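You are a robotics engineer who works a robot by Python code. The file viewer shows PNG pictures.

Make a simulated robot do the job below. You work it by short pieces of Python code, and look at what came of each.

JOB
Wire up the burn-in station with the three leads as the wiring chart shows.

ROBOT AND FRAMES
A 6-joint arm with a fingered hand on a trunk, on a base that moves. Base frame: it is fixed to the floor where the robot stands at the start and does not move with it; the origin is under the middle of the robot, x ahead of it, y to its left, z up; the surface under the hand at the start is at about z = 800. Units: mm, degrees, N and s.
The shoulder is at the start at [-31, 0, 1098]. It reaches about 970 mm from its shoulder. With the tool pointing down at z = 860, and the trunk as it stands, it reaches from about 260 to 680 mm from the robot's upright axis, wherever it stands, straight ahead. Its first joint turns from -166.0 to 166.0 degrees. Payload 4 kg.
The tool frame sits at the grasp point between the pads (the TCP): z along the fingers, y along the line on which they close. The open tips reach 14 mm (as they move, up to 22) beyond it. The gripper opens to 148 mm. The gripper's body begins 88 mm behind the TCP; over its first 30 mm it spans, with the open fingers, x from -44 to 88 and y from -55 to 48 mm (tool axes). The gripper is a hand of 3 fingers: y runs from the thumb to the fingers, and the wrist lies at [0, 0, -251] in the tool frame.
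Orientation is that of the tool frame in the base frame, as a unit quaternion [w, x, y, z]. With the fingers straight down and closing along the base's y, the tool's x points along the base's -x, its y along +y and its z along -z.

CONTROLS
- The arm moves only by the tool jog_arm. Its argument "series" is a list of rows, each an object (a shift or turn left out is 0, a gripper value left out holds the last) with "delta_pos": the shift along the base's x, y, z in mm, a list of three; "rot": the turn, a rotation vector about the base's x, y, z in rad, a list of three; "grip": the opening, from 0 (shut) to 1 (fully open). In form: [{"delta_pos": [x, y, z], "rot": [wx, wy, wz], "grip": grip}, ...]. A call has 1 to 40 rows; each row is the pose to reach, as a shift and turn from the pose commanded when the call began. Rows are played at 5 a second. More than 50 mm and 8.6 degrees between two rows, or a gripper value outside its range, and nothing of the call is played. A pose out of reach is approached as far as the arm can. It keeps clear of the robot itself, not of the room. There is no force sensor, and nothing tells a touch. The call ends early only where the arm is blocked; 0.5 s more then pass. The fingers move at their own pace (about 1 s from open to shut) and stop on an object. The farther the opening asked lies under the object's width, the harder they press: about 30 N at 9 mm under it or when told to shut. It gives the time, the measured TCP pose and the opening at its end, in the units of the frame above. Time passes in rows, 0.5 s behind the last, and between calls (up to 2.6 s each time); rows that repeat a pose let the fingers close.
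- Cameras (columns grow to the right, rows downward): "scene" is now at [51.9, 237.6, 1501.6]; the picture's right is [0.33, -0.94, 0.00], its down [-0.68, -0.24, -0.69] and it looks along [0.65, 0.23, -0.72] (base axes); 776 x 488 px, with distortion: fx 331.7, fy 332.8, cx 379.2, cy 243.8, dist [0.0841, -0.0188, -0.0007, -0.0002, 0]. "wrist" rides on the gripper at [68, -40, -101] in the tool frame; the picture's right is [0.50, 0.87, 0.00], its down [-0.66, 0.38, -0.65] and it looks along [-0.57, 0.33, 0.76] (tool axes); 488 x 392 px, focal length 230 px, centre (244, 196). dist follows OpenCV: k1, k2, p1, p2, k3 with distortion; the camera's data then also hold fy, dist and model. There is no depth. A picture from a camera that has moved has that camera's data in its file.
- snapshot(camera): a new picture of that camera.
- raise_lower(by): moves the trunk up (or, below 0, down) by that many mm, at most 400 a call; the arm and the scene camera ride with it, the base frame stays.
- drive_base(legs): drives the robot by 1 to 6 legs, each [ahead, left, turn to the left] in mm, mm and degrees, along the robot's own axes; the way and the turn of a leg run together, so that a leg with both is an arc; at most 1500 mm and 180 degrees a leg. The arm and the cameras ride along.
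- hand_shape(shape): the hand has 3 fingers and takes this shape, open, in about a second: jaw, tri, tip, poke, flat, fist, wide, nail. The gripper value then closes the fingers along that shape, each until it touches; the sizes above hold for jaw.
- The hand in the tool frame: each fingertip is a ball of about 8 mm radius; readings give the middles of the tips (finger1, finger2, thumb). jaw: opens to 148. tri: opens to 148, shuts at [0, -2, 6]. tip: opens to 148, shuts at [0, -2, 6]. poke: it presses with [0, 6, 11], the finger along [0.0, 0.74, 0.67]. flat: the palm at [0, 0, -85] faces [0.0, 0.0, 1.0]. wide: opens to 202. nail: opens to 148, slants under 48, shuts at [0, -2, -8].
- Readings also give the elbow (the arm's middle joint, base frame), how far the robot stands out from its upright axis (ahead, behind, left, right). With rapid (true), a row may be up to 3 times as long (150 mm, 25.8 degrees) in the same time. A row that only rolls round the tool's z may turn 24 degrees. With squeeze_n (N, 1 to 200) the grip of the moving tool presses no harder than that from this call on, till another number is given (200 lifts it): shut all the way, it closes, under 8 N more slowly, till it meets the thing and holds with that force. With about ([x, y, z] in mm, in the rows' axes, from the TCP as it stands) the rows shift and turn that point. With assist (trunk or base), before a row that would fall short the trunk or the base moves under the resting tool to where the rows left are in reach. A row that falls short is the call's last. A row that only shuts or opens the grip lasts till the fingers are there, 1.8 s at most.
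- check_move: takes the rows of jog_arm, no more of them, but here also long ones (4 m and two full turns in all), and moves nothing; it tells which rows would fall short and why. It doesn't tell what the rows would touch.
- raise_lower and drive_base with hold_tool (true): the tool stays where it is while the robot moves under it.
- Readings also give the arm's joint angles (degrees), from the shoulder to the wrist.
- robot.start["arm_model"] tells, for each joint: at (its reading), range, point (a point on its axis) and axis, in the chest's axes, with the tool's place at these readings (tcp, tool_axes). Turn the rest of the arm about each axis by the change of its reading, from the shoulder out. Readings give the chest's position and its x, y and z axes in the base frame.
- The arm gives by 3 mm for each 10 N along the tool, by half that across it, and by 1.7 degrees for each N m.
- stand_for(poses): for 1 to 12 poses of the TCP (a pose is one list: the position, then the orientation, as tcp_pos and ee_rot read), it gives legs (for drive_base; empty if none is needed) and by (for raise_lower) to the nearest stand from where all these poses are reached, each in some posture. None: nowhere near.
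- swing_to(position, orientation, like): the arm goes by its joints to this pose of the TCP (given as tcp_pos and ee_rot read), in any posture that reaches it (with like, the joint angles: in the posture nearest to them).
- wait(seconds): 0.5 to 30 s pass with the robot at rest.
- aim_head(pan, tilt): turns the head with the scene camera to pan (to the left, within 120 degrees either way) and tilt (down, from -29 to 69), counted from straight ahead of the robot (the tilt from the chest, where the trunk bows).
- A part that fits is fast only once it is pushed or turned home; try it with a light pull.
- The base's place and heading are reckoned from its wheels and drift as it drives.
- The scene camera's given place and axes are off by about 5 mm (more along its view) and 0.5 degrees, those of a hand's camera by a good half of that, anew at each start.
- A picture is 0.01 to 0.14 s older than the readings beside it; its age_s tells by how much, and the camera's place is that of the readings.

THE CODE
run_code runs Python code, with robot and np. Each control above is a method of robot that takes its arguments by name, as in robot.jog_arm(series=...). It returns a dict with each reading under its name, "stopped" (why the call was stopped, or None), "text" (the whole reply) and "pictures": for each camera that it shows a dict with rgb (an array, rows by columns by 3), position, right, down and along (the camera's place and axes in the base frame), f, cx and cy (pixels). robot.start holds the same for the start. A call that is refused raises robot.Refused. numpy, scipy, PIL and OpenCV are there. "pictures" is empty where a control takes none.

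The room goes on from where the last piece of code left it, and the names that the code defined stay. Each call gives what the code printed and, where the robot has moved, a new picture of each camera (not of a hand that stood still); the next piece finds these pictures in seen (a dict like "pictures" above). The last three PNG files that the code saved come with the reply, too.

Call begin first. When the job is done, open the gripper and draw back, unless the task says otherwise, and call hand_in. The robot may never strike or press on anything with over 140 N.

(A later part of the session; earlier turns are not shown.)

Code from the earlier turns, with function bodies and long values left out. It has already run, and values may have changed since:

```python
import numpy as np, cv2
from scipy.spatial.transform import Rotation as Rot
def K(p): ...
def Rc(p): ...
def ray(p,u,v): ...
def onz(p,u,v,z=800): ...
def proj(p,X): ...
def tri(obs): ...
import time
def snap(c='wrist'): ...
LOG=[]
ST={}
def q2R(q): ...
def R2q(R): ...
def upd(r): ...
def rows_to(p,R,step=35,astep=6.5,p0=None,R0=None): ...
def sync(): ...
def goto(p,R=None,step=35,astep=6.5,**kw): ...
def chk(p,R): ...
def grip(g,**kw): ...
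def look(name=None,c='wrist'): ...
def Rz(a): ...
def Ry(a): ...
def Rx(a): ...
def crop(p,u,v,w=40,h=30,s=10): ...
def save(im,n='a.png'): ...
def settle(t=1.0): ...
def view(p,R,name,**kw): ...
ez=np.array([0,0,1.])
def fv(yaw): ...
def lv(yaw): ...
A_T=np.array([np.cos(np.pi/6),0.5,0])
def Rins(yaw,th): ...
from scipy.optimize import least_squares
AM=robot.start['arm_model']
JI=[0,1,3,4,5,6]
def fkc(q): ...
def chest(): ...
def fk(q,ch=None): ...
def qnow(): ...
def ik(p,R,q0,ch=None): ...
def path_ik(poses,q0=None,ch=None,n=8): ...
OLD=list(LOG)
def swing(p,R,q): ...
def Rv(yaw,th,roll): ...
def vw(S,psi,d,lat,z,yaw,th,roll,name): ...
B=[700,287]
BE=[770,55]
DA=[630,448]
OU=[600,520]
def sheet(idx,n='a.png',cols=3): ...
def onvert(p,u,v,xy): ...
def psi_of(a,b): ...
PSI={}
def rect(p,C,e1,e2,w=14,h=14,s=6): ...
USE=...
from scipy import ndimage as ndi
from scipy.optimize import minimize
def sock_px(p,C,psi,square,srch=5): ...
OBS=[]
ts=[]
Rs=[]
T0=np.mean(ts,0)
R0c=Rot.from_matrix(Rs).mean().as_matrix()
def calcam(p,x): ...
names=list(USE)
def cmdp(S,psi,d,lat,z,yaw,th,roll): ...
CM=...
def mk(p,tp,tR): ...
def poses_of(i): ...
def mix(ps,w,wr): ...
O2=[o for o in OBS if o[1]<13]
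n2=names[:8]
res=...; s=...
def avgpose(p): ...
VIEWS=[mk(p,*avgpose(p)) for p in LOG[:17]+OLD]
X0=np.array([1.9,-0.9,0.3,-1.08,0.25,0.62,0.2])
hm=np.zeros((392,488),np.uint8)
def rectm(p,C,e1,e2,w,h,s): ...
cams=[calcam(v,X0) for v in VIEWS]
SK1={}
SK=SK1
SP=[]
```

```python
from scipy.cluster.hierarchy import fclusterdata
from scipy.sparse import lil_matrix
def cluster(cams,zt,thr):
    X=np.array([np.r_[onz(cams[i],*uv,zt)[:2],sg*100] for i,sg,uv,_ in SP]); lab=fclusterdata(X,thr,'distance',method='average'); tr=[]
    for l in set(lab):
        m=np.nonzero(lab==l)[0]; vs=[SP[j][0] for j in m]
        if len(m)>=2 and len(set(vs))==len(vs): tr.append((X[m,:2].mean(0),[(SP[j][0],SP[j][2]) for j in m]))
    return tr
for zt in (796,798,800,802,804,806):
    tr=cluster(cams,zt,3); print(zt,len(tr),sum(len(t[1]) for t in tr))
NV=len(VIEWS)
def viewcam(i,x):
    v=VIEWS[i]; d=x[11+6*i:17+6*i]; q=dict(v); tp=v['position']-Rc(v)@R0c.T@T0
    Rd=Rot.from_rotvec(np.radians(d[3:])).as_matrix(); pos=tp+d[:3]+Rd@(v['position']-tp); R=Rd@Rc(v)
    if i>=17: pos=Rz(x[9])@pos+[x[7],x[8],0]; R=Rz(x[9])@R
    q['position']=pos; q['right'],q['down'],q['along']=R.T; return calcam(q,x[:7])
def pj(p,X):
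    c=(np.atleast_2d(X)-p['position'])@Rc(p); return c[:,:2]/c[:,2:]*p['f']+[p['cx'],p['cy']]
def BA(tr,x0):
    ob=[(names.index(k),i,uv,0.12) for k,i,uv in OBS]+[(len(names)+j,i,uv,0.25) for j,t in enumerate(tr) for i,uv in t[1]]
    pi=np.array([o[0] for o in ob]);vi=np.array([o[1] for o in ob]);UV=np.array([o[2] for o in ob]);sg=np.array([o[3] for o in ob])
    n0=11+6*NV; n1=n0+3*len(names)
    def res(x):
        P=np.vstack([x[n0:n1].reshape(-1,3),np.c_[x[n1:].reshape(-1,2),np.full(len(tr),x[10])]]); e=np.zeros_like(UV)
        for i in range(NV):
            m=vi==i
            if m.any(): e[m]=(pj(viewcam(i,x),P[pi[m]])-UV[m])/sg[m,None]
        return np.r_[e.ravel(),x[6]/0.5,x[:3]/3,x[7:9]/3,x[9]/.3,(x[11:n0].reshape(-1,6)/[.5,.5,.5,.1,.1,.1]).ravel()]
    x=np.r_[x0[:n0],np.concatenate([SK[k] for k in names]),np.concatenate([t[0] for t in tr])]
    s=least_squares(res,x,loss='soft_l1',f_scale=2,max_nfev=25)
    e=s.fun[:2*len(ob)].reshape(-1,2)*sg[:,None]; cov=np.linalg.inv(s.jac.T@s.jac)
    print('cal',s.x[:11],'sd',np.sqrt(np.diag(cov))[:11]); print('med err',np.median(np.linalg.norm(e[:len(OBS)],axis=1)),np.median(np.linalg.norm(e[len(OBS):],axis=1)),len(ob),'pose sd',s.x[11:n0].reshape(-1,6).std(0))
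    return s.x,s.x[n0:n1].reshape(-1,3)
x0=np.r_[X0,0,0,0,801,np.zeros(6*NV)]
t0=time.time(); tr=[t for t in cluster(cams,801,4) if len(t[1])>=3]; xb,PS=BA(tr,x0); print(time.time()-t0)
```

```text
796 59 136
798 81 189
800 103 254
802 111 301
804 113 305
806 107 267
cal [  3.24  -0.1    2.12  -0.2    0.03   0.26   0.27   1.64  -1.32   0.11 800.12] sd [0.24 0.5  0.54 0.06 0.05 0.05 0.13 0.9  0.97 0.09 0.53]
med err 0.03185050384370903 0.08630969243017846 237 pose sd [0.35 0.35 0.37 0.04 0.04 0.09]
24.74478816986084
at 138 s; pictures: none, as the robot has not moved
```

```python
cams=[viewcam(i,xb) for i in range(NV)]
tr=[t for t in cluster(cams,xb[10],1.5) if len(t[1])>=3]; xb,PS=BA(tr,xb)
cams=[viewcam(i,xb) for i in range(NV)]; XC=xb[:7].copy(); ZT=xb[10]
SK={k:X for k,X in zip(names,PS)}
for ks in (['A','B','C'],['LINE','BENCH'],['INPUT','OUTPUT','DATA'],['LOW','HIGH']):
    for k in ks: PSI[k]=psi_of(ks[0],ks[-1])
for k in SK: print(k,SK[k],round(PSI[k],2))
SPK=[np.r_[p,ZT] for p in xb[11+6*NV+3*len(names):].reshape(-1,2)]
ct=calcam(mk(LOG[0],np.zeros(3),np.eye(3)),XC); print(ct['position'],pj(ct,[[0,0,6],[0,0,-8]]))
print([ (i,VIEWS[i]['name']) for i in range(17,NV)])
ims=[]
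for i,C in [(20,[378,282,807]),(17,[500,435,807]),(23,[526,-46,807])]:
    im,m,_=rectm(cams[i],np.array(C,float),np.array([0,-1.,0]),np.array([-1.,0,0]),45,45,5); ims.append(im)
save(np.hstack(ims))
```

```text
cal [  3.29  -0.09   2.21  -0.18   0.02   0.26   0.25   0.94  -0.38   0.04 800.05] sd [0.24 0.48 0.53 0.05 0.05 0.04 0.13 0.74 0.82 0.07 0.51]
med err 0.031129946870965527 0.08356991465393321 257 pose sd [0.35 0.35 0.37 0.03 0.04 0.08]
A [675.62 346.91 844.86] 22.51
B [700.53 286.89 844.82] 22.51
C [725.37 226.89 844.78] 22.51
LINE [737.35 102.22 844.8 ] 26.14
BENCH [768.16  39.44 844.76] 26.14
DATA [632.62 447.62 844.85] 22.49
OUTPUT [601.68 521.51 844.88] 22.49
INPUT [571.18 595.98 844.72] 22.49
HIGH [314.63 555.73 844.96] 39.3
LOW [263.93 617.67 844.98] 39.3
[  68.73  -36.06 -100.32] [[238.37 176.36]
 [237.96 192.17]]
[(17, 'blue0'), (18, 'b1'), (19, 'b2'), (20, 'r1'), (21, 'r2'), (22, 'mid'), (23, 'y1'), (24, 'y2')]
at 138 s; pictures: a.png
```

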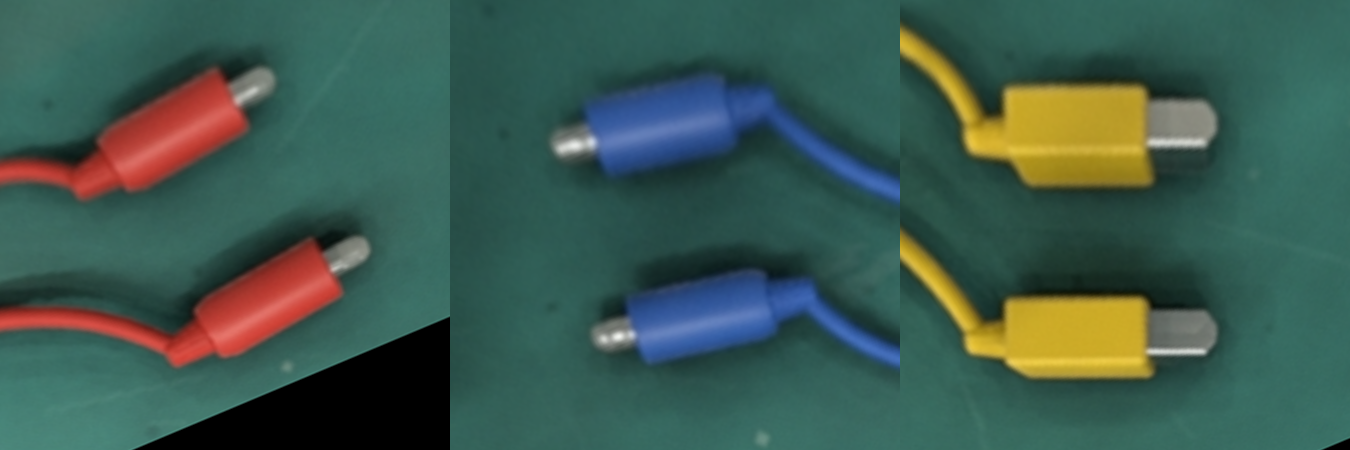

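```python
from scipy.spatial import ConvexHull
def ring(x,r,n=48): a=np.linspace(0,2*np.pi,n,endpoint=False); return np.c_[np.full(n,x),r*np.cos(a),r*np.sin(a)]
def rrect(x,w,h,c): 
    out=[]
    for sy,sz,a0 in [(1,1,0),(-1,1,90),(-1,-1,180),(1,-1,270)]:
        for a in np.radians(a0+np.array([0,45,90])): out.append([x,sy*(w/2-c)+c*np.cos(a),sz*(h/2-c)+c*np.sin(a)])
    return np.array(out)
DIM={'round':dict(L=27,R=7,lt=9.5,rt=2.75),'box':dict(L=27,W=12,H=15,lt=13,wt=8,ht=11)}
def parts(kind,D=None):
    D=DIM[kind] if D is None else D; L=D['L']
    rel=np.vstack([ring(-L,4.2,16),ring(-L-9,2.8,16)])
    if kind=='round':
        return [np.vstack([ring(0,D['R']),ring(-L+1.2,D['R']),ring(-L,D['R']-1.2)]),np.vstack([ring(0,D['rt'],16),ring(D['lt']-1.5,D['rt'],16),ring(D['lt'],D['rt']-1.3,16)]),rel]
    return [np.vstack([rrect(0,D['W'],D['H'],1.2),rrect(-L,D['W'],D['H'],1.2)]),np.vstack([rrect(0,D['wt'],D['ht'],.6),rrect(D['lt']-2,D['wt'],D['ht'],.6),rrect(D['lt'],D['wt']-4,D['ht']-4,.3)]),rel]
def prot(ypr): return Rz(ypr[0])@Ry(-ypr[1])@Rx(ypr[2])
def hull(c,P):
    uv=pj(c,P); return uv[ConvexHull(uv).vertices]
def sdist(H,q):
    d=np.roll(H,-1,0)-H; n=np.c_[d[:,1],-d[:,0]]; n/=np.linalg.norm(n,axis=1)[:,None]+1e-9
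    return (q@n.T-(H*n).sum(1)).max(1)
def chan(c,col):
    im=c['rgb'].astype(np.float32); R,G,B=im[...,0],im[...,1],im[...,2]
    return {'red':R-0.5*G-0.5*B,'blue':B-G,'yellow':R-B}[col]
def edges(c,col,Hs,rng=3,excl=None,mg=6):
    H=Hs[0]; d=np.roll(H,-1,0)-H; ln=np.linalg.norm(d,axis=1); cs=np.r_[0,np.cumsum(ln)]; t=np.arange(0,cs[-1],1.0); j=np.searchsorted(cs,t,'right')-1
    q=H[j]+d[j]*((t-cs[j])/ln[j])[:,None]; n=np.c_[d[j,1],-d[j,0]]/ln[j,None]
    ok=sdist(Hs[2],q)>2; ok&=sdist(Hs[1],q)>1.5
    if excl is not None: ok&=excl(q)
    q,n=q[ok],n[ok]; g=chan(c,col); ts=np.arange(-rng-1,rng+1.01,.25)
    P=q[:,None]+ts[None,:,None]*n[:,None]; pr=ndi.map_coordinates(g,[P[...,1],P[...,0]],order=3,mode='nearest')
    gr=-ndi.gaussian_filter1d(pr,2.5,axis=1,order=1,mode='nearest')*4; k=np.argmax(gr[:,4:-4],1)+4; I=np.arange(len(q)); a,b,cc=gr[I,k-1],gr[I,k],gr[I,k+1]
    good=(b>mg)&(b>=a)&(b>=cc); off=ts[k]+0.25*0.5*(a-cc)/np.minimum(a-2*b+cc,-1e-6)
    return (q+n*off[:,None])[good]
def fitplug(cs,col,kind,mkpose,x0,prior=None,dims=(),excl=None,rngs=(5,3,2,1.5)):
    x=np.r_[x0,[DIM[kind][k] for k in dims]].astype(float); n=len(x0)
    def model(x,c):
        D=dict(DIM[kind]); D.update(zip(dims,x[n:])); t,R=mkpose(x[:n],c); return [P@R.T+t for P in parts(kind,D)]
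    for rng in rngs:
        E=[edges(c,col,[hull(c,P) for P in model(x,c)],rng,(lambda q,c=c:excl(c,q)) if excl else None) for c in cs]
        def res(x):
            r=[sdist(hull(c,model(x,c)[0]),e)/0.3 for c,e in zip(cs,E) if len(e)]
            if prior: r.append(prior(x))
            return np.concatenate(r)
        s=least_squares(res,x,loss='soft_l1',diff_step=None); x=s.x
    sd=np.sqrt(np.diag(np.linalg.pinv(s.jac.T@s.jac)))
    return x,sd,[(c,[hull(c,P) for P in model(x,c)],e) for c,e in zip(cs,E)],np.median(np.abs(s.fun))*.3
def draw(items,w=40,h=30,s=6):
    ims=[]
    for c,Hs,e in items:
        m=np.vstack(Hs); u,v=(m.min(0)+m.max(0))/2; im=crop(c,u,v,w,h,s).copy(); T=lambda P:np.round(((P-[u-w,v-h])*s-.5)*16).astype(np.int32)
        for H in Hs: cv2.polylines(im,[T(H)],True,(255,255,255),1,cv2.LINE_AA,4)
        for q in T(e) if len(e) else []: cv2.circle(im,(int(q[0]),int(q[1])),16,(0,255,0),-1,cv2.LINE_AA,4)
        ims.append(im)
    return np.hstack(ims)
lie=lambda x,c:(x[:3],prot([x[3],0,0]))
def nohand(c,q): return hm[np.clip(q[:,1].astype(int),0,391),np.clip(q[:,0].astype(int),0,487)]==0
def r2w(C,u,v): return np.array([C[0]-(v/5-45),C[1]-(u/5-45),807.])
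PL={}; out=[]
for nm,C,u,v,yaw,idx,col,kind,dims in [('red1',[378,282],234,100,-61,[20,21],'red','round',('L','R')),('red2',[378,282],328,266,-61,[20,21],'red','round',('L','R')),('blue1',[500,435],147,140,102,[17,18,8],'blue','round',('L','R')),('blue2',[500,435],185,330,102,[17,18],'blue','round',('L','R')),('y1',[526,-46],248,135,-90,[23,24],'yellow','box',('L','W','H')),('y2',[526,-46],250,335,-90,[23,24],'yellow','box',('L','W','H'))]:
    x,sd,it,e=fitplug([cams[i] for i in idx],col,kind,lie,np.r_[r2w(C,u,v),yaw],dims=dims,excl=nohand); PL[nm]=x; print(nm,x,sd,round(e,2)); out.append(draw(it[:2],40,30,4))
save(np.vstack([np.hstack(out[k:k+2]) for k in (0,2,4)]))
```

```text
red1 [403.07 280.45 807.09 -60.71  26.33   6.47] [0.11 0.09 0.28 0.16 0.19 0.02] 0.11
red2 [369.76 261.61 806.5  -60.44  26.77   6.54] [0.05 0.05 0.23 0.11 0.14 0.02] 0.16
blue1 [517.46 449.79 806.55 102.    25.44   6.45] [0.08 0.08 0.13 0.18 0.18 0.02] 0.09
blue2 [479.06 442.28 806.45 102.2   26.21   6.47] [0.17 0.2  0.51 0.18 0.21 0.03] 0.11
y1 [543.09 -50.68 807.47 -89.83  25.93  13.29  14.83] [0.04 0.08 0.09 0.14 0.12 0.06 0.17] 0.09
y2 [503.   -50.7  807.75 -89.48  25.49  12.76  16.56] [0.03 0.07 0.1  0.12 0.11 0.08 0.39] 0.11
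at 138 s; pictures: a.png
```

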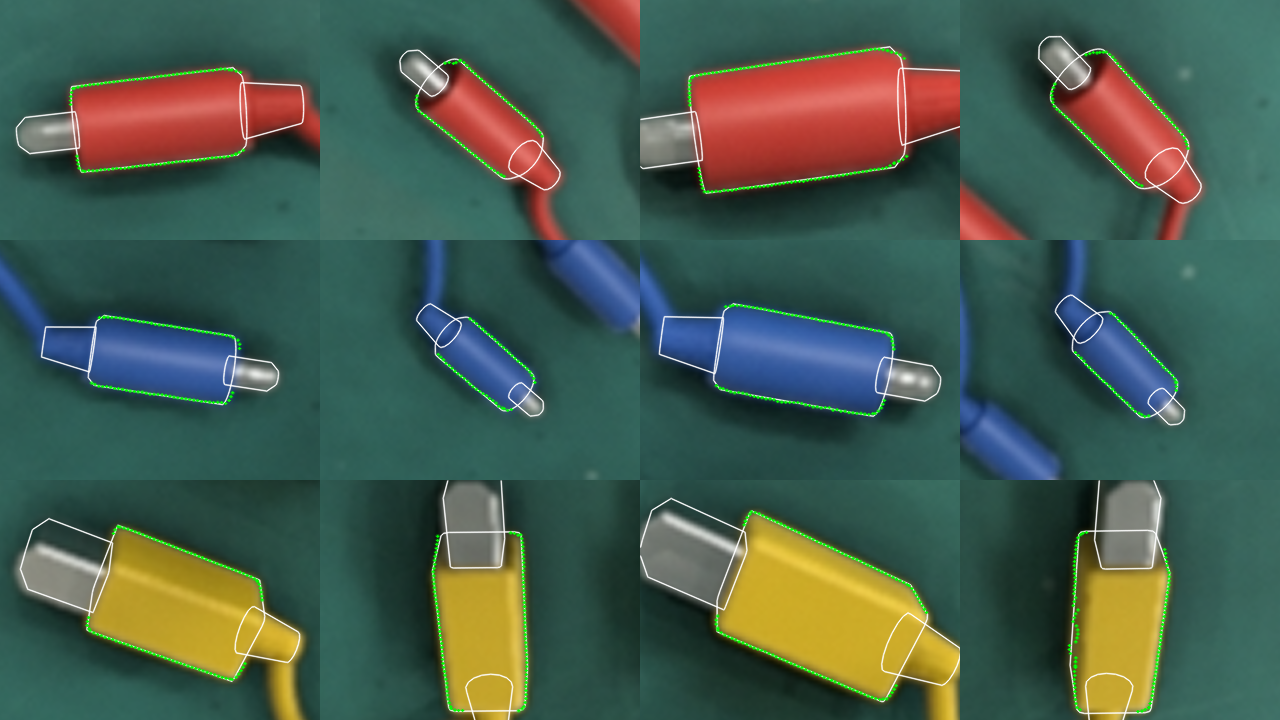

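```python
DIM['round'].update(L=26,R=6.5); DIM['box'].update(L=26,W=13,H=16,lt=13,wt=8,ht=11.5)
BOX={'src':((SK['HIGH']+SK['LOW'])/2,39.3,170,198,926),'fix':(SK['OUTPUT'],22.5,248,160,888),'load':(SK['B'],22.5,212,200,932),'log':((SK['LINE']+SK['BENCH'])/2,26.1,148,190,920)}
def spheres(p,R,w,q=None):
    S=[];r=8+w/2;k=np.clip((w-15)/133,0,1)
    for n,a in (('f1',30),('f2',150),('th',-90)):
        e=fv(a)
        for nm,rr,z,rad in [('tip',r,6,8),('dj',r+15-21*k,-14-4*k,8.5),('kn',r+37-54*k,-41-4*k,10.5),('pr',42+8*k,-68,11),('base',40,-92,16)]: S.append((n+nm,p+R@(e*rr+z*ez),rad))
    for nm,c,rad in [('body',[0,0,-112],46),('fl',[0,0,-160],38),('fl2',[0,0,-200],45),('wrist',[0,0,-251],55),('cam',[72,-42,-106],24)]: S.append((nm,p+R@np.array(c,float),rad))
    if q is not None:
        pts=fk(q)[2]
        for t in (.25,.5,.75): S.append(('fore',pts[4]*(1-t)+pts[3]*t,55))
    return S
def clear(p,R,w,q=None):
    out=[]
    for nm,c,rad in spheres(p,R,w,q):
        out.append((c[2]-800-rad,nm,'table'))
        for b,(C,psi,W,Dp,top) in BOX.items():
            d=c-C; l=np.array([abs(d@fv(psi)-Dp/2)-Dp/2,abs(d@lv(psi))-W/2,c[2]-top]); out.append((np.linalg.norm(np.maximum(l,0))+min(l.max(),0)-rad,nm,b))
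    out.sort(); return out
LIM=np.array([AM['range'][j] for j in JI])
def plan(poses,w=None,verbose=False):
    w=ST['r']['width'] if w is None else w; q=qnow(); p0,R0=ST['cp'],ST['cR']; worst=(999,); bad=None
    for p,R in poses:
        p=np.array(p,float); rv=Rot.from_matrix(R@R0.T).as_rotvec(); n=int(max(1,np.ceil(np.linalg.norm(p-p0)/25),np.ceil(np.degrees(np.linalg.norm(rv))/8))); wl=(999,); b=None
        for i in range(1,n+1):
            pi,Ri=p0+(p-p0)*i/n,Rot.from_rotvec(rv*i/n).as_matrix()@R0; q,e=ik(pi,Ri,q); wl=min(wl,clear(pi,Ri,w,q)[0])
            if e>1 or (q<LIM[:,0]+3).any() or (q>LIM[:,1]-3).any() or abs(q[4])<10: b=bad=('joints',q.copy(),e)
        if verbose: print(p,q.round(0),round(wl[0],1),wl[1:],b)
        worst=min(worst,wl); p0,R0=p,R
    return worst,bad
def go(p,R=None,minc=5,step=30,astep=6,hold=2,**kw):
    R=ST['cR'] if R is None else R; p=np.array(p,float)
    worst,bad=plan([(p,R)])
    if bad or worst[0]<minc: raise RuntimeError(f'unsafe {worst} {bad}')
    rows=rows_to(p,R,step,astep)
    while rows:
        part=rows[:36]; r=upd(robot.jog_arm(series=part+([part[-1]]*hold if len(rows)<=36 else []),**kw))
        ST['cp']=ST['cp']+np.array(part[-1]['delta_pos']); ST['cR']=Rot.from_rotvec(part[-1]['rot']).as_matrix()@ST['cR']
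        e=ST['p']-ST['cp']
        if r.get('stopped') or np.linalg.norm(e)>7: print(r['text']); sync(); raise RuntimeError(f'stopped/err {e}')
        rows=rows_to(p,R,step,astep) if len(rows)>36 else []
    return r
def look(name=None):
    p=dict(robot.snapshot(camera='wrist')['pictures']['wrist']); p['tp']=ST['p'].copy(); p['tR']=ST['R'].copy(); p['name']=name; p['tips']=np.array(ST['r']['fingertips']); p['cp']=ST['cp'].copy(); p['cR']=ST['cR'].copy()
    tp,tR=avgpose(p); c=calcam(mk(p,tp,tR),XC); c['ap']=tp; c['aR']=tR; LOG.append(c); return c
def pinch_pose(front,yaw,th,back=19,zc=808.3,r=16.7):
    R=Rins(yaw,th); M=np.array(front[:3],float)-back*fv(yaw); M[2]=zc
    return M-R@(-0.5*r*A_T+6*ez),R
g,Rg=pinch_pose(PL['red2'],PL['red2'][3],60); print(g,ST['cp'])
W=[([300,440,1000],Rv(55,55,0)),([420,420,1020],Rins(20,60)),([440,330,1020],Rins(-30,60)),(g+[0,0,150],Rg),(g+[0,0,30],Rg),(g,Rg)]
plan(W,w=30,verbose=True); print([(round(a,1),b,c) for a,b,c in clear(g,Rg,17.4)[:10]])
```

```text
[359.88 279.03 818.53] [267.8 466.9 920.7]
[ 300.  440. 1000.] [-61.  21. 146.  10. -46.  52.] 72.2 ('f1tip', 'src') ('joints', array([-60.73,  21.12, 146.44,  10.37, -46.18,  51.83]), np.float64(1.8674844788496515e-06))
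[ 420.  420. 1020.] [-62.  26. 132.  53. -51.  39.] 94.1 ('thtip', 'src') ('joints', array([-61.33,  21.68, 144.71,  19.17, -46.99,  49.63]), np.float64(5.315082030292604e-06))
[ 440.  330. 1020.] [-63.  35. 113. 106. -70.  28.] 112.3 ('thkn', 'src') None
[359.88 279.03 968.53] [-64.  44. 107. 130. -81.  40.] 137.6 ('fl2', 'src') None
[359.88 279.03 848.53] [-63.  60. 100. 127. -74.  48.] 27.6 ('f2tip', 'table') None
[359.88 279.03 818.53] [-63.  64.  98. 127. -73.  49.] -2.4 ('f2tip', 'table') None
[(np.float64(0.3), 'f2tip', 'table'), (np.float64(0.3), 'thtip', 'table'), (np.float64(3.5), 'f2dj', 'table'), (np.float64(3.5), 'thdj', 'table'), (np.float64(5.7), 'f2kn', 'table'), (np.float64(5.7), 'thkn', 'table'), (np.float64(22.0), 'f1tip', 'table'), (np.float64(23.3), 'f2pr', 'table'), (np.float64(23.3), 'thpr', 'table'), (np.float64(28.5), 'body', 'table')]
at 138 s; pictures: none, as the robot has not moved
```

```python
upd(robot.hand_shape(shape='jaw')); grip(0.4); 
W=[([300,480,990],Rv(50,52,0)),([430,440,1020],Rins(20,58)),([440,330,1020],Rins(-30,60)),(g+[0,0,150],Rg),(g+[0,0,45],Rg)]
print(plan(W,verbose=True))
for p,R in W: go(p,R)
grip(27/148); settle(1.5); c=look('pre_red2'); print(ST['r']['text'])
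x,sd,it,e=fitplug([c],'red','round',lambda x,c:([x[0],x[1],806.5],prot([x[2],0,0])),PL['red2'][[0,1,3]]); print(x,sd,e); save(draw(it,60,50,6))
```

```text
[300. 480. 990.] [-67.  25. 138.  26. -40.  46.] 63.9 ('f1tip', 'src') None
[ 430.  440. 1020.] [-62.  27. 127.  57. -47.  34.] 61.1 ('thtip', 'src') None
[ 440.  330. 1020.] [-63.  35. 113. 106. -70.  28.] 102.9 ('thkn', 'src') None
[359.88 279.03 968.53] [-64.  44. 107. 130. -81.  40.] 137.6 ('fl2', 'src') None
[359.88 279.03 863.53] [-63.  58. 101. 128. -75.  47.] 36.1 ('f2tip', 'table') None
((np.float64(36.120130719884855), 'f2tip', 'table'), None)
clock: 153.0
tcp_pos: [361.9, 281.7, 863.0]
ee_rot: [0.353, 0.836, -0.226, 0.355]
width: 26.0
shape: jaw
fingertips: [[18.3, 10.3, 6.1], [-17.7, 9.5, 5.4], [0.1, -21.8, 5.7]]
joint angles: [-63.2, 57.9, 0.0, 100.8, 127.4, -75.1, 47.1]
elbow: [212.6, 327.7, 1300.2]
trunk travel left (down, up): [-300.0, 17.0]
robot x, y, heading: [61.1, 25.4, -0.2]
stands out: [348.0, 260.0, 509.0, 260.0]
chest position: [14.5, 25.9, 1154.5]
chest axes: [[0.9949, -0.0005, -0.1008], [0.0005, 1.0, 0.0], [0.1008, 0.0, 0.9949]]
head pan, tilt: [19.5, 46.1]
[366.88 261.64 -63.68] [0.22 0.32 0.58] 0.14281125010776918
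at 153 s; pictures: scene, wrist, a.png
```

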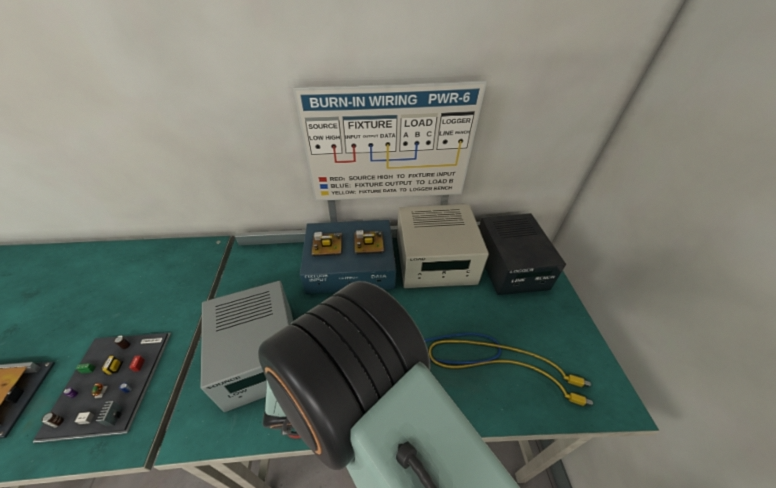

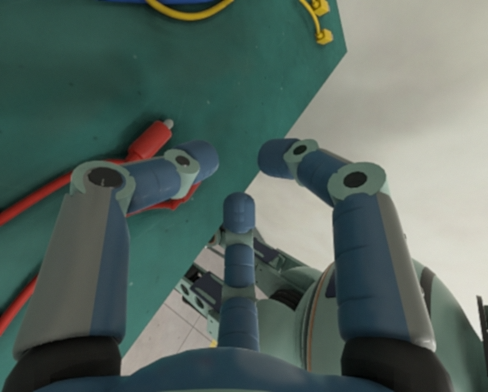

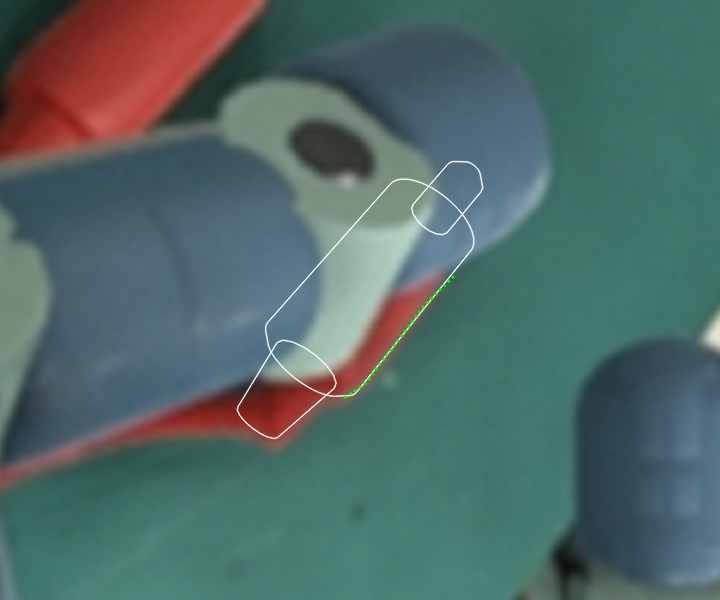

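```python
x,sd,it,e=fitplug([c],'red','round',lambda x,c:([x[0],x[1],806.5],prot([x[2],0,0])),PL['red1'][[0,1,3]]); print(x,sd,e,PL['red1'])
print(c['ap'],c['tp'],c['cp'],np.degrees(Rot.from_matrix(c['aR']@c['cR'].T).as_rotvec()))
def blobs(c):
    im=c['rgb'].astype(np.float32); g=im.mean(2)
    green=((im[...,1]>im[...,0]*1.3)&(im[...,1]>im[...,2]*1.0)&(im[...,1]>30)).astype(np.uint8); green=cv2.morphologyEx(green,cv2.MORPH_CLOSE,np.ones((5,5)))
    ok=cv2.erode(green,np.ones((11,11)),borderValue=0)>0
    d=(cv2.GaussianBlur(g,(0,0),1.1)-cv2.GaussianBlur(g,(0,0),3))/cv2.GaussianBlur(g,(0,0),3)*100; out=[]
    for sg in (1,-1):
        dd=d*sg; pk=(dd==ndi.maximum_filter(dd,7))&(dd>2.7)&ok
        for v,u in zip(*np.nonzero(pk)):
            H=np.array([[dd[v,u+1]-2*dd[v,u]+dd[v,u-1],(dd[v+1,u+1]-dd[v+1,u-1]-dd[v-1,u+1]+dd[v-1,u-1])/4],[0,dd[v+1,u]-2*dd[v,u]+dd[v-1,u]]]);H[1,0]=H[0,1]
            ev=np.linalg.eigvalsh(H)
            if ev[1]>0 or ev[0]/ev[1]>5: continue
            out.append(np.array([u,v])-np.linalg.solve(H,[(dd[v,u+1]-dd[v,u-1])/2,(dd[v+1,u]-dd[v-1,u])/2]))
    return np.array(out)
SPK2=np.array([np.r_[t[0],ZT] for t in cluster(cams,ZT,1.0)]); print(len(SPK2))
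def shifted(c,d):
    q=dict(c); Rd=Rot.from_rotvec(np.radians(d[3:6])).as_matrix(); q['position']=c['ap']+d[:3]+Rd@(c['position']-c['ap']); q['right'],q['down'],q['along']=(Rd@Rc(c)).T; q['ap']=c['ap']+d[:3]; q['aR']=Rd@c['aR']; return q
def localize(c,extra=(),verbose=True):
    bl=blobs(c); P=[];U=[];S=[]
    if len(bl):
        vis=((SPK2-c['position'])@c['along']>30)&(np.linalg.norm(SPK2-c['position'],axis=1)<380); X=SPK2[vis]; uv=pj(c,X); D=np.linalg.norm(uv[:,None]-bl[None],axis=2)
        for i in np.nonzero(D.min(1)<4)[0]: P.append(X[i]);U.append(bl[D[i].argmin()]);S.append(.3)
    for X,uv,s_ in extra: P.append(X);U.append(uv);S.append(s_)
    if not P: print('no features'); return c
    P,U,S=np.array(P),np.array(U),np.array(S)
    s=least_squares(lambda d:np.r_[((pj(shifted(c,d),P)-U)/S[:,None]).ravel(),d/[.8,.8,.8,.12,.12,.12]],np.zeros(6),loss='soft_l1')
    if verbose: print('loc n',len(P),'shift',s.x,'med',round(float(np.median(np.abs(s.fun[:-6].reshape(-1,2))*S[:,None])),2))
    return shifted(c,s.x)
c2=localize(c); print(c2['ap']-c['cp'])
```

```text
[401.39 280.54 -60.97] [0.06 0.09 0.21] 0.2257464442122341 [403.07 280.45 807.09 -60.71  26.33   6.47]
[361.29 280.57 862.65] [361.9 281.7 863. ] [359.88 279.03 863.53] [ 0.01 -0.19  0.17]
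103
loc n 9 shift [ 1.76  0.13  0.29 -0.03 -0.02  0.04] med 0.06
[ 3.18  1.67 -0.59]
at 153 s; pictures: none, as the robot has not moved
```

```python
def resync(c): ST['cp']=c['ap'].copy(); ST['cR']=c['aR'].copy()
def loc(name=None,rs=True,t=0.8):
    settle(t); c=localize(look(name)); print('  true-cmd',c['ap']-ST['cp'],np.degrees(Rot.from_matrix(c['aR']@ST['cR'].T).as_rotvec()))
    if rs: resync(c)
    LOG[-1]=c; return c
resync(c2)
go(g+[0,0,18],Rg); c=loc(); a=crop(c,230,175,70,55,4)
go(g+[0,0,4],Rg,minc=-1,step=5); c=loc()
P=[Q@prot([PL['red2'][3],0,0]).T+PL['red2'][:3] for Q in parts('round')]
save(np.hstack([a,draw([(c,[hull(c,Q) for Q in P],[])],70,55,4)])); print(c['ap']-g,c['tips'])
```

```text
loc n 11 shift [ 0.6  -0.02  0.3  -0.07 -0.02  0.05] med 0.08
  true-cmd [-0.85  0.18  0.11] [-0.04 -0.19  0.24]
loc n 10 shift [ 0.36  0.18 -0.8  -0.06  0.03 -0.01] med 0.07
  true-cmd [-0.78 -0.77 -0.54] [-0.18  0.23 -0.28]
[-0.78 -0.77  3.46] [[ 18.3  10.3   6.1]
 [-17.7   9.5   5.4]
 [  0.1 -21.8   5.7]]
at 156 s; pictures: scene, wrist, a.png
```

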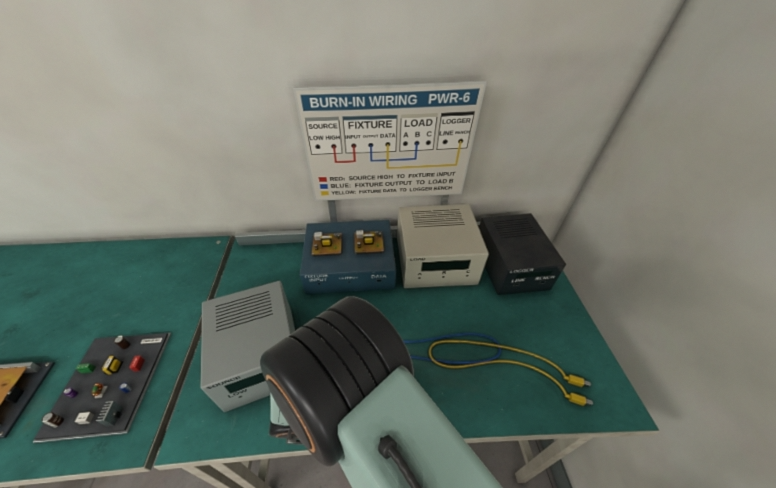

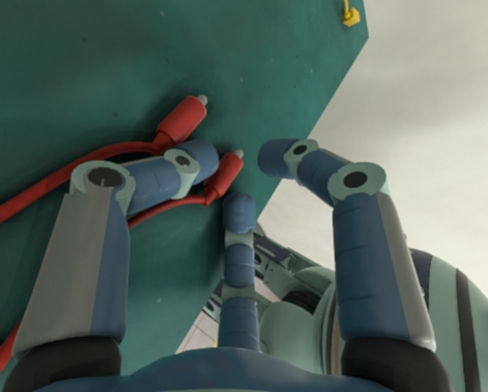

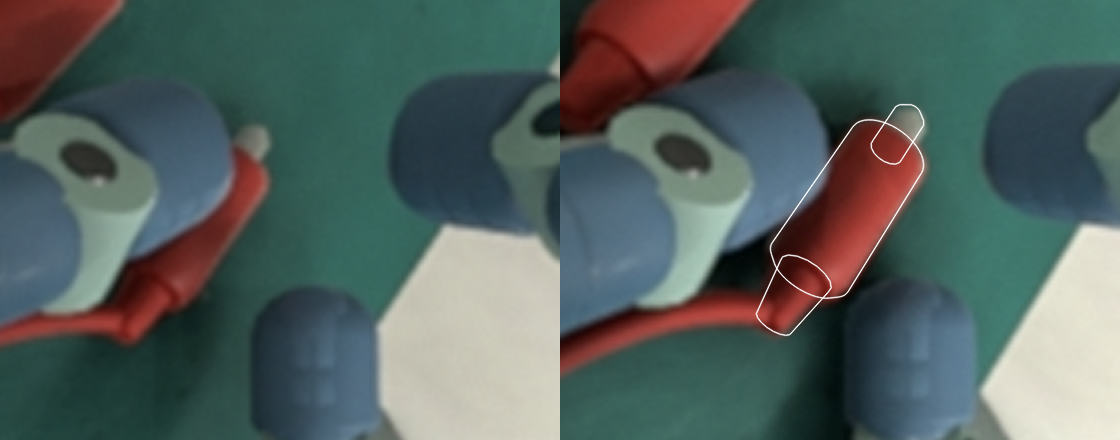

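```python
def rel(rows,**kw):
    # rows: list of (target pos, width or None); orientation ST['cR'] kept
    ser=[]
    for p,w in rows:
        d={'delta_pos':(np.array(p)-ST['cp']).tolist()}
        if w is not None: d['grip']=w/148
        ser.append(d)
    r=upd(robot.jog_arm(series=ser,**kw)); ST['cp']=np.array(rows[-1][0],float)
    if r.get('stopped'): print(r['text']); sync(); raise RuntimeError('stopped')
    return r
go(g+[0,0,2.5],Rg,minc=-1)
rel([(g+[0,0,1],22),(g+[0,0,0],20),(g+[0,0,-0.6],19),(g+[0,0,-0.6],19)]); c=loc(rs=False); print(ST['r']['width'],c['tips'])
a=crop(c,230,175,50,40,5)
grip(12/148,squeeze_n=25); c=loc(rs=False); print(ST['r']['width'],c['tips'])
save(np.hstack([a,crop(c,230,175,50,40,5)]))
```

```text
loc n 9 shift [ 0.38  0.13 -0.18 -0.06 -0.02  0.08] med 0.04
  true-cmd [0.48 0.01 1.52] [-0.01 -0.16  0.22]
16.9 [[ 12.1   6.8   5.5]
 [-12.2   8.2   5.4]
 [ -0.4 -15.7   4.7]]
loc n 10 shift [ 0.54  0.03 -0.41 -0.02 -0.02  0.12] med 0.05
  true-cmd [0.59 0.07 1.56] [-0.05 -0.18  0.18]
12.9 [[  7.2   5.2   3.9]
 [ -9.2   7.1   3.9]
 [  0.4 -12.8   5.5]]
at 161 s; pictures: scene, wrist, a.png
```

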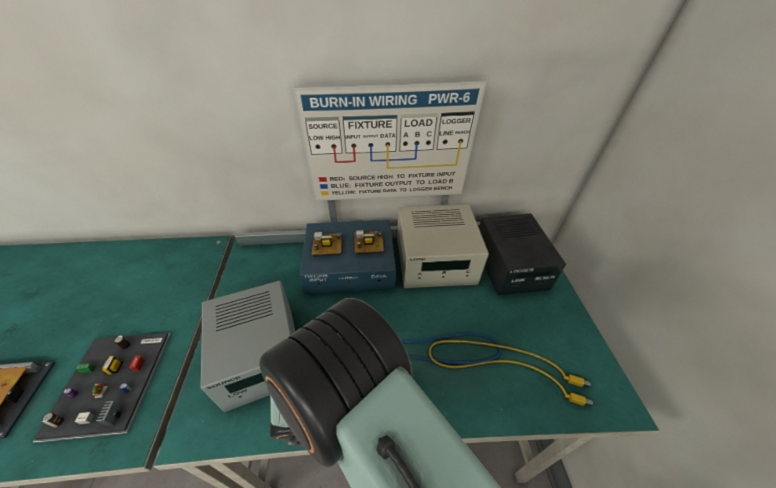

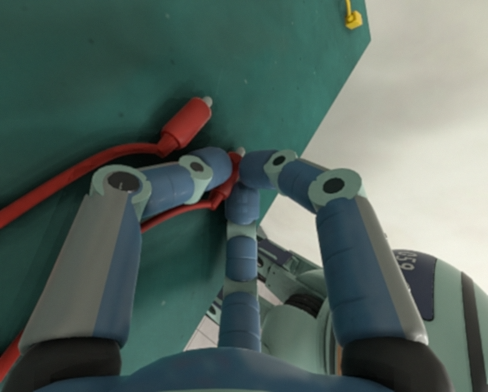

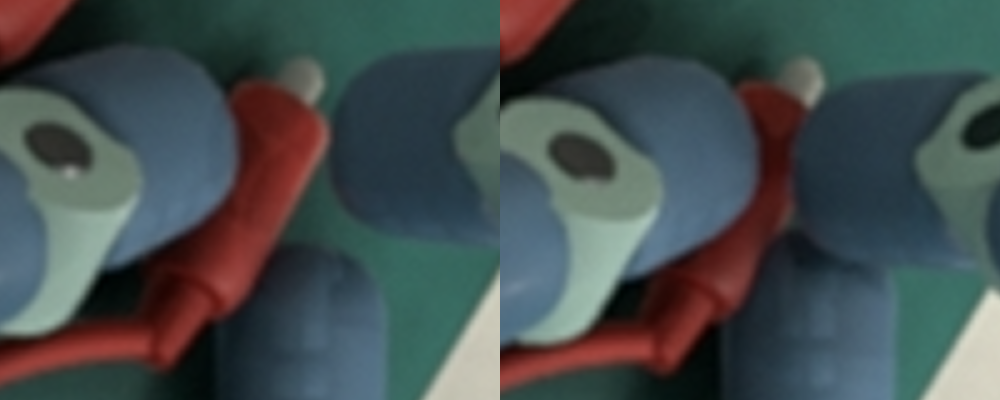

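```python
def tipsw(c): return c['ap']+c['tips']@c['aR'].T
def tipsp(c,t,R): return (tipsw(c)-t)@R
print(tipsp(LOG[-2],PL['red2'][:3],prot([PL['red2'][3],0,0]))); print(tipsp(c,PL['red2'][:3],prot([PL['red2'][3],0,0])))
a=crop(c,230,175,50,40,5)
go(g+[0,0,16],Rg,minc=-5,step=4); c=loc(rs=False); print(ST['r']['width'],c['tips'])
save(np.hstack([a,crop(c,230,175,50,40,5)]))
```

```text
[[ -8.11   0.61  22.23]
 [-18.29 -12.75   4.62]
 [-19.86  13.84   3.53]]
[[-12.01  -0.35  18.7 ]
 [-18.58 -10.19   7.19]
 [-18.07  11.85   5.02]]
loc n 10 shift [-0.46  0.34  0.42 -0.03  0.02  0.02] med 0.09
  true-cmd [0.15 0.37 0.57] [-0.05 -0.19  0.18]
12.8 [[ 12.    7.6   5.8]
 [-12.5   6.4   5.9]
 [  0.6 -13.6   6.2]]
at 163 s; pictures: scene, wrist, a.png
```

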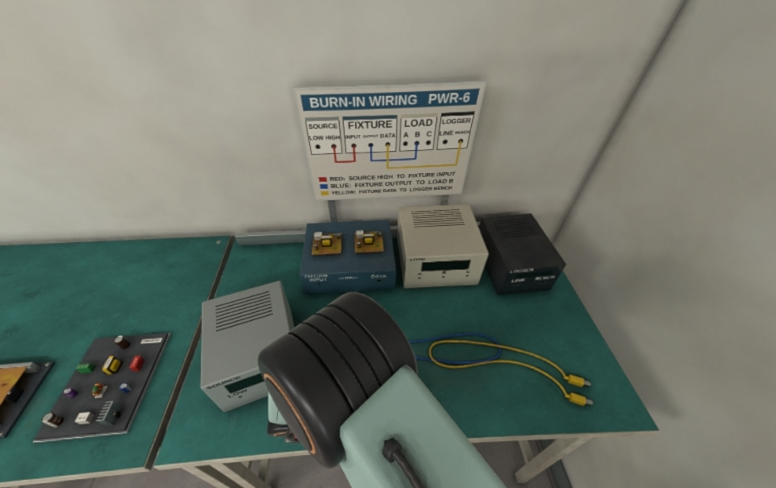

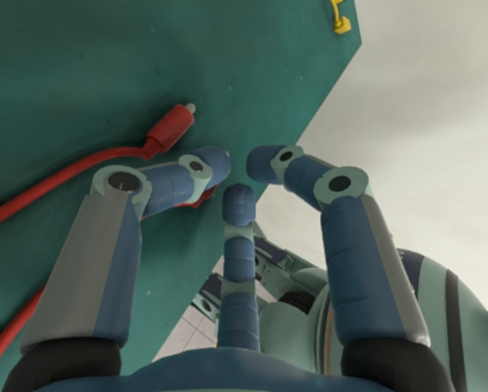

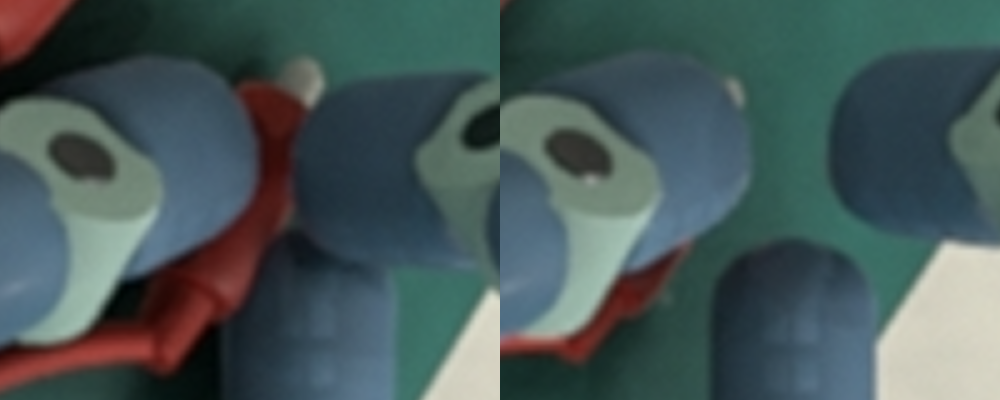

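```python
def qloc(t=0.5):
    settle(t); c=localize(look(),verbose=False); LOG.pop(); return c
go(g+[0,0,30],Rg); grip(22/148); settle(1.5)
spot=PL['red2'][:3]+130*fv(-60.4)+20*lv(-60.4); print(spot)
for th in (60,50,40):
    g2,R2=pinch_pose(spot,-60.4,th,zc=808,r=19)
    go(g2+[0,0,25],R2); c=qloc(); resync(c); go(g2+[0,0,6],R2,minc=0); c=qloc(); resync(c)
    for dz in (4,2,1,0,-1,-2,-3):
        go(g2+[0,0,dz],R2,minc=-10); c=qloc(); T=tipsw(c)
        print(th,dz,'hand',round(c['ap'][2]-g2[2],2),'tips z',T[:,2]-800,'w',ST['r']['width'],'r',np.hypot(c['tips'][:,0],c['tips'][:,1]))
    go(g2+[0,0,25],R2,minc=-10)
```

```text
[451.36 158.46 806.5 ]
60 4 hand 3.82 tips z [37.89 10.98 11.75] w 23.0 r [20.12 19.23 19.4 ]
60 2 hand 1.95 tips z [36.01  9.12  9.87] w 23.0 r [20.12 19.23 19.4 ]
60 1 hand 1.0 tips z [35.1   8.15  8.94] w 23.0 r [20.12 19.23 19.4 ]
60 0 hand 0.34 tips z [34.44  9.42  9.01] w 22.2 r [20.12 18.97 18.5 ]
60 -1 hand 0.04 tips z [34.14  8.21  8.76] w 22.3 r [20.12 18.17 18.5 ]
60 -2 hand 0.44 tips z [34.53  9.61  8.8 ] w 22.7 r [20.12 19.22 18.6 ]
60 -3 hand 0.02 tips z [34.12  9.2   8.85] w 22.8 r [20.12 19.22 17.8 ]
50 4 hand 3.87 tips z [35.13 11.06 12.08] w 23.8 r [20.12 19.68 18.81]
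50 2 hand 1.78 tips z [33.06  8.99  9.97] w 23.8 r [20.12 19.68 18.81]
50 1 hand 1.02 tips z [32.29  8.17  8.98] w 22.7 r [20.12 19.68 18.3 ]
50 0 hand 0.62 tips z [31.91  8.52  9.17] w 22.7 r [20.12 17.95 18.8 ]
50 -1 hand 0.83 tips z [32.13  9.87  9.25] w 22.5 r [20.12 18.39 18.2 ]
50 -2 hand 0.3 tips z [31.63  9.34  9.88] w 22.9 r [20.12 18.39 17.7 ]
50 -3 hand 0.26 tips z [31.6   9.3   9.29] w 22.1 r [20.12 18.39 17.8 ]
40 4 hand 4.14 tips z [31.8  13.35 12.09] w 22.8 r [20.12 18.39 19.4 ]
40 2 hand 2.2 tips z [29.88 11.39 10.16] w 22.8 r [20.12 18.39 19.4 ]
40 1 hand 1.67 tips z [29.33 10.87 10.63] w 23.7 r [20.12 18.39 19.  ]
40 0 hand 1.21 tips z [28.9  10.38 10.71] w 23.8 r [20.12 18.39 17.6 ]
40 -1 hand 1.18 tips z [28.89 10.34  9.55] w 23.1 r [20.12 18.39 17.7 ]
40 -2 hand 1.29 tips z [28.99 10.41  9.69] w 22.2 r [20.12 18.39 17.7 ]
40 -3 hand 0.84 tips z [28.53  9.96  9.42] w 23.8 r [20.12 18.39 17.7 ]
at 204 s; pictures: scene, wrist
```

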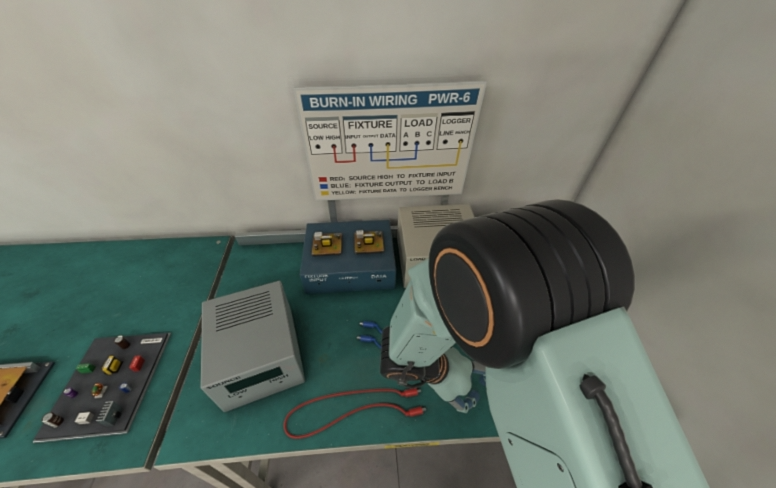

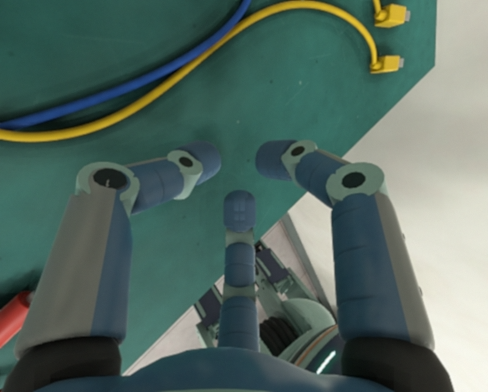

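```python
lie3=lambda z:(lambda x,c:([x[0],x[1],z],prot([x[2],0,0])))
def notfinger(c,q):
    im=c['rgb'].astype(np.float32); m=((im[...,2]>im[...,1]*1.08)&(im[...,2]<im[...,1]*1.6)&(im[...,2]>im[...,0]*1.15))|((im[...,1]>120)&(im[...,0]>90)&(im[...,1]>im[...,0]*1.08))
    m=cv2.dilate(cv2.erode(m.astype(np.uint8),np.ones((3,3))),np.ones((9,9)))
    return m[np.clip(np.round(q[:,1]).astype(int),0,391),np.clip(np.round(q[:,0]).astype(int),0,487)]==0
grip(28/148)
g,Rg=pinch_pose(PL['red2'],PL['red2'][3],60,zc=809,r=19,back=18)
go(g+[0,0,40]+60*fv(-60),Rg); go(g+[0,0,35],Rg); c=loc(); go(g+[0,0,5],Rg,minc=0,step=8); c=loc()
x,sd,it,e=fitplug([c],'red','round',lie3(806.5),PL['red2'][[0,1,3]],excl=notfinger); print(x,sd,e,PL['red2']); save(draw(it,50,40,6))
```

```text
loc n 10 shift [ 0.74 -0.44 -0.84 -0.05  0.03  0.02] med 0.05
  true-cmd [-0.51 -0.26 -1.98] [-0.21  0.1  -0.08]
loc n 10 shift [-0.23  0.39  0.1  -0.07  0.03  0.01] med 0.11
  true-cmd [0.36 0.11 1.98] [-0.27  0.09 -0.06]
[370.68 261.95 -56.95] [0.09 0.1  0.32] 0.0889179919698222 [369.76 261.61 806.5  -60.44  26.77   6.54]
at 210 s; pictures: scene, wrist, a.png
```

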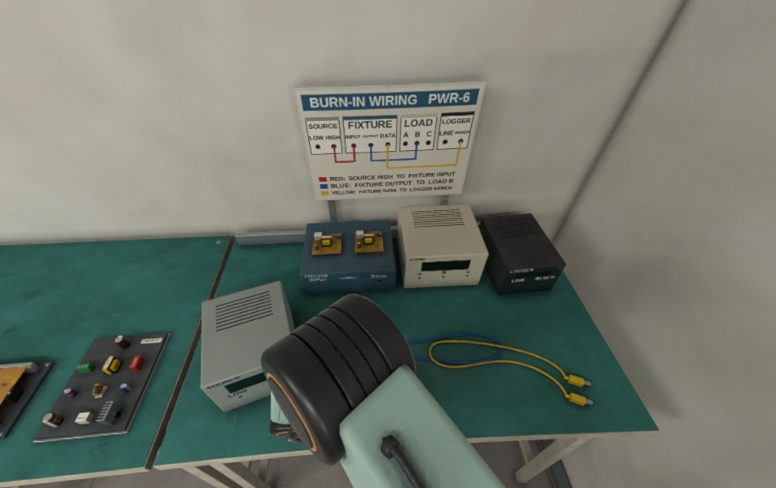

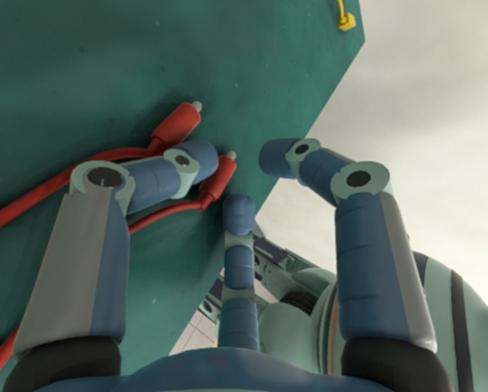

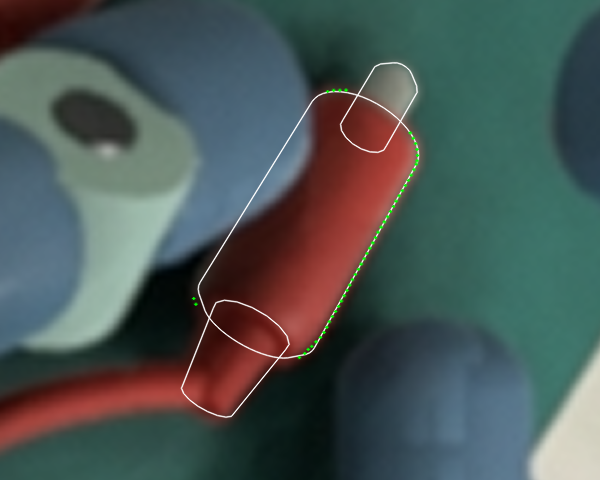

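```python
PL['red2']=np.array([x[0],x[1],806.5,x[2]])
yaw=x[2]; Rp=prot([yaw,0,0])
g,Rg=pinch_pose(PL['red2'],yaw,60,zc=809,r=19,back=18)
go(g+[0,0,2],Rg,minc=-1); c=loc(); print(tipsp(c,PL['red2'][:3],Rp))
rel([(g+[0,0,0],23),(g+[0,0,-1.5],19),(g+[0,0,-3.5],None),(g+[0,0,-3.5],None)]); c=loc(rs=False); print(ST['r']['width'],tipsp(c,PL['red2'][:3],Rp)); a=crop(c,230,175,40,40,5)
grip(9/148,squeeze_n=25); c=loc(rs=False); print(ST['r']['width'],c['tips'],tipsp(c,PL['red2'][:3],Rp)); b=crop(c,230,175,40,40,5)
go(g+[0,0,15],Rg,minc=-10,step=4); c=loc(rs=False); print(ST['r']['width'],c['tips'])
save(np.hstack([a,b,crop(c,230,175,40,40,5)]))
```

```text
loc n 10 shift [ 0.08  0.02 -0.48 -0.04  0.02 -0.  ] med 0.07
  true-cmd [-0.27  0.54 -0.46] [ 0.1   0.24 -0.08]
[[ -2.64   0.07  31.12]
 [-19.76 -18.64   2.81]
 [-19.61  18.93   2.28]]
loc n 10 shift [ 0.41 -0.04 -0.02  0.    0.01  0.05] med 0.08
  true-cmd [-0.18 -0.23  0.98] [ 0.09 -0.01  0.02]
17.2 [[ -6.71   0.58  21.63]
 [-18.1  -14.07   1.97]
 [-17.61  12.72   2.34]]
loc n 9 shift [ 0.02 -0.05  0.03 -0.06  0.04  0.01] med 0.09
  true-cmd [-0.22  0.09  1.58] [ 0.01 -0.   -0.02]
11.5 [[  3.1  -0.9   1. ]
 [ -5.6   9.5   2.8]
 [ -0.1 -12.4   4.8]] [[-16.65   2.2   13.23]
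 [-16.29 -11.17  10.34]
 [-17.64  10.53   3.93]]
loc n 12 shift [ 0.38  0.06 -0.81  0.01  0.05  0.09] med 0.09
  true-cmd [ 0.3  -0.2  -0.59] [ 0.3  -0.12 -0.04]
8.9 [[ 11.1   6.2   5.7]
 [ -9.5   5.8   5.6]
 [ -0.6 -12.6   6.5]]
at 217 s; pictures: scene, wrist, a.png
```

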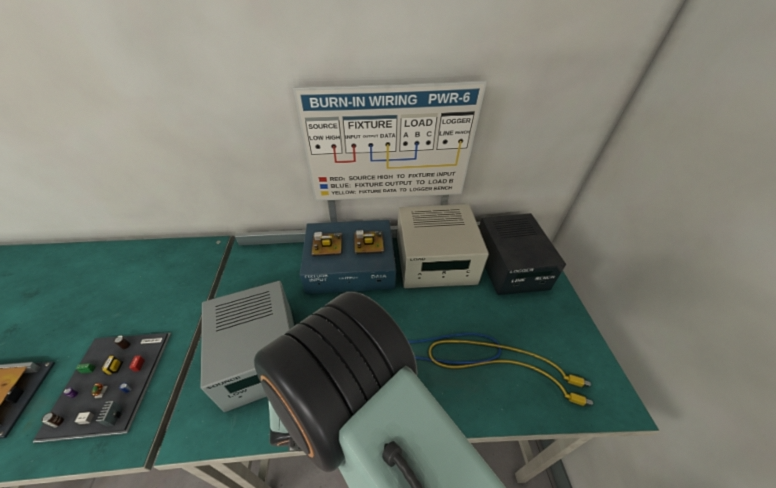

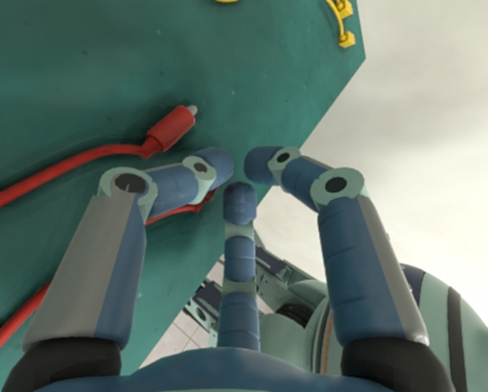

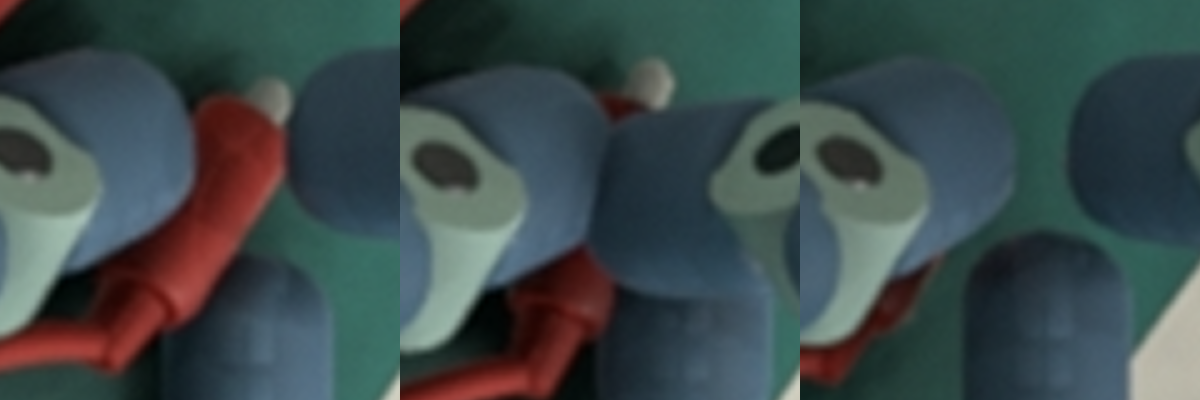

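```python
def aim_pick(nm,col,th=60,back=18,kind='round',zax=806.5,zc=809,r=19,dz=6):
    g,Rg=pinch_pose(PL[nm],PL[nm][3],th,zc=zc,r=r,back=back)
    go(g+[0,0,dz],Rg,minc=-1,step=8); c=loc()
    x,sd,it,e=fitplug([c],col,kind,lie3(zax),PL[nm][[0,1,3]],excl=notfinger,rngs=(6,4,3,2,1.5)); print('fit',x,sd,round(e,2),'was',PL[nm]); PL[nm]=np.array([x[0],x[1],zax,x[2]])
    return draw(it,40,40,5)
grip(30/148); im=aim_pick('red2','red',dz=8); save(im)
```

```text
loc n 10 shift [ 0.51  0.4   0.04 -0.01 -0.02  0.01] med 0.1
  true-cmd [0.5  0.16 0.01] [ 0.29 -0.18 -0.1 ]
fit [371.5  262.47 -50.46] [0.08 0.09 0.28] 0.09 was [370.68 261.95 806.5  -56.95]
at 220 s; pictures: scene, wrist, a.png
```

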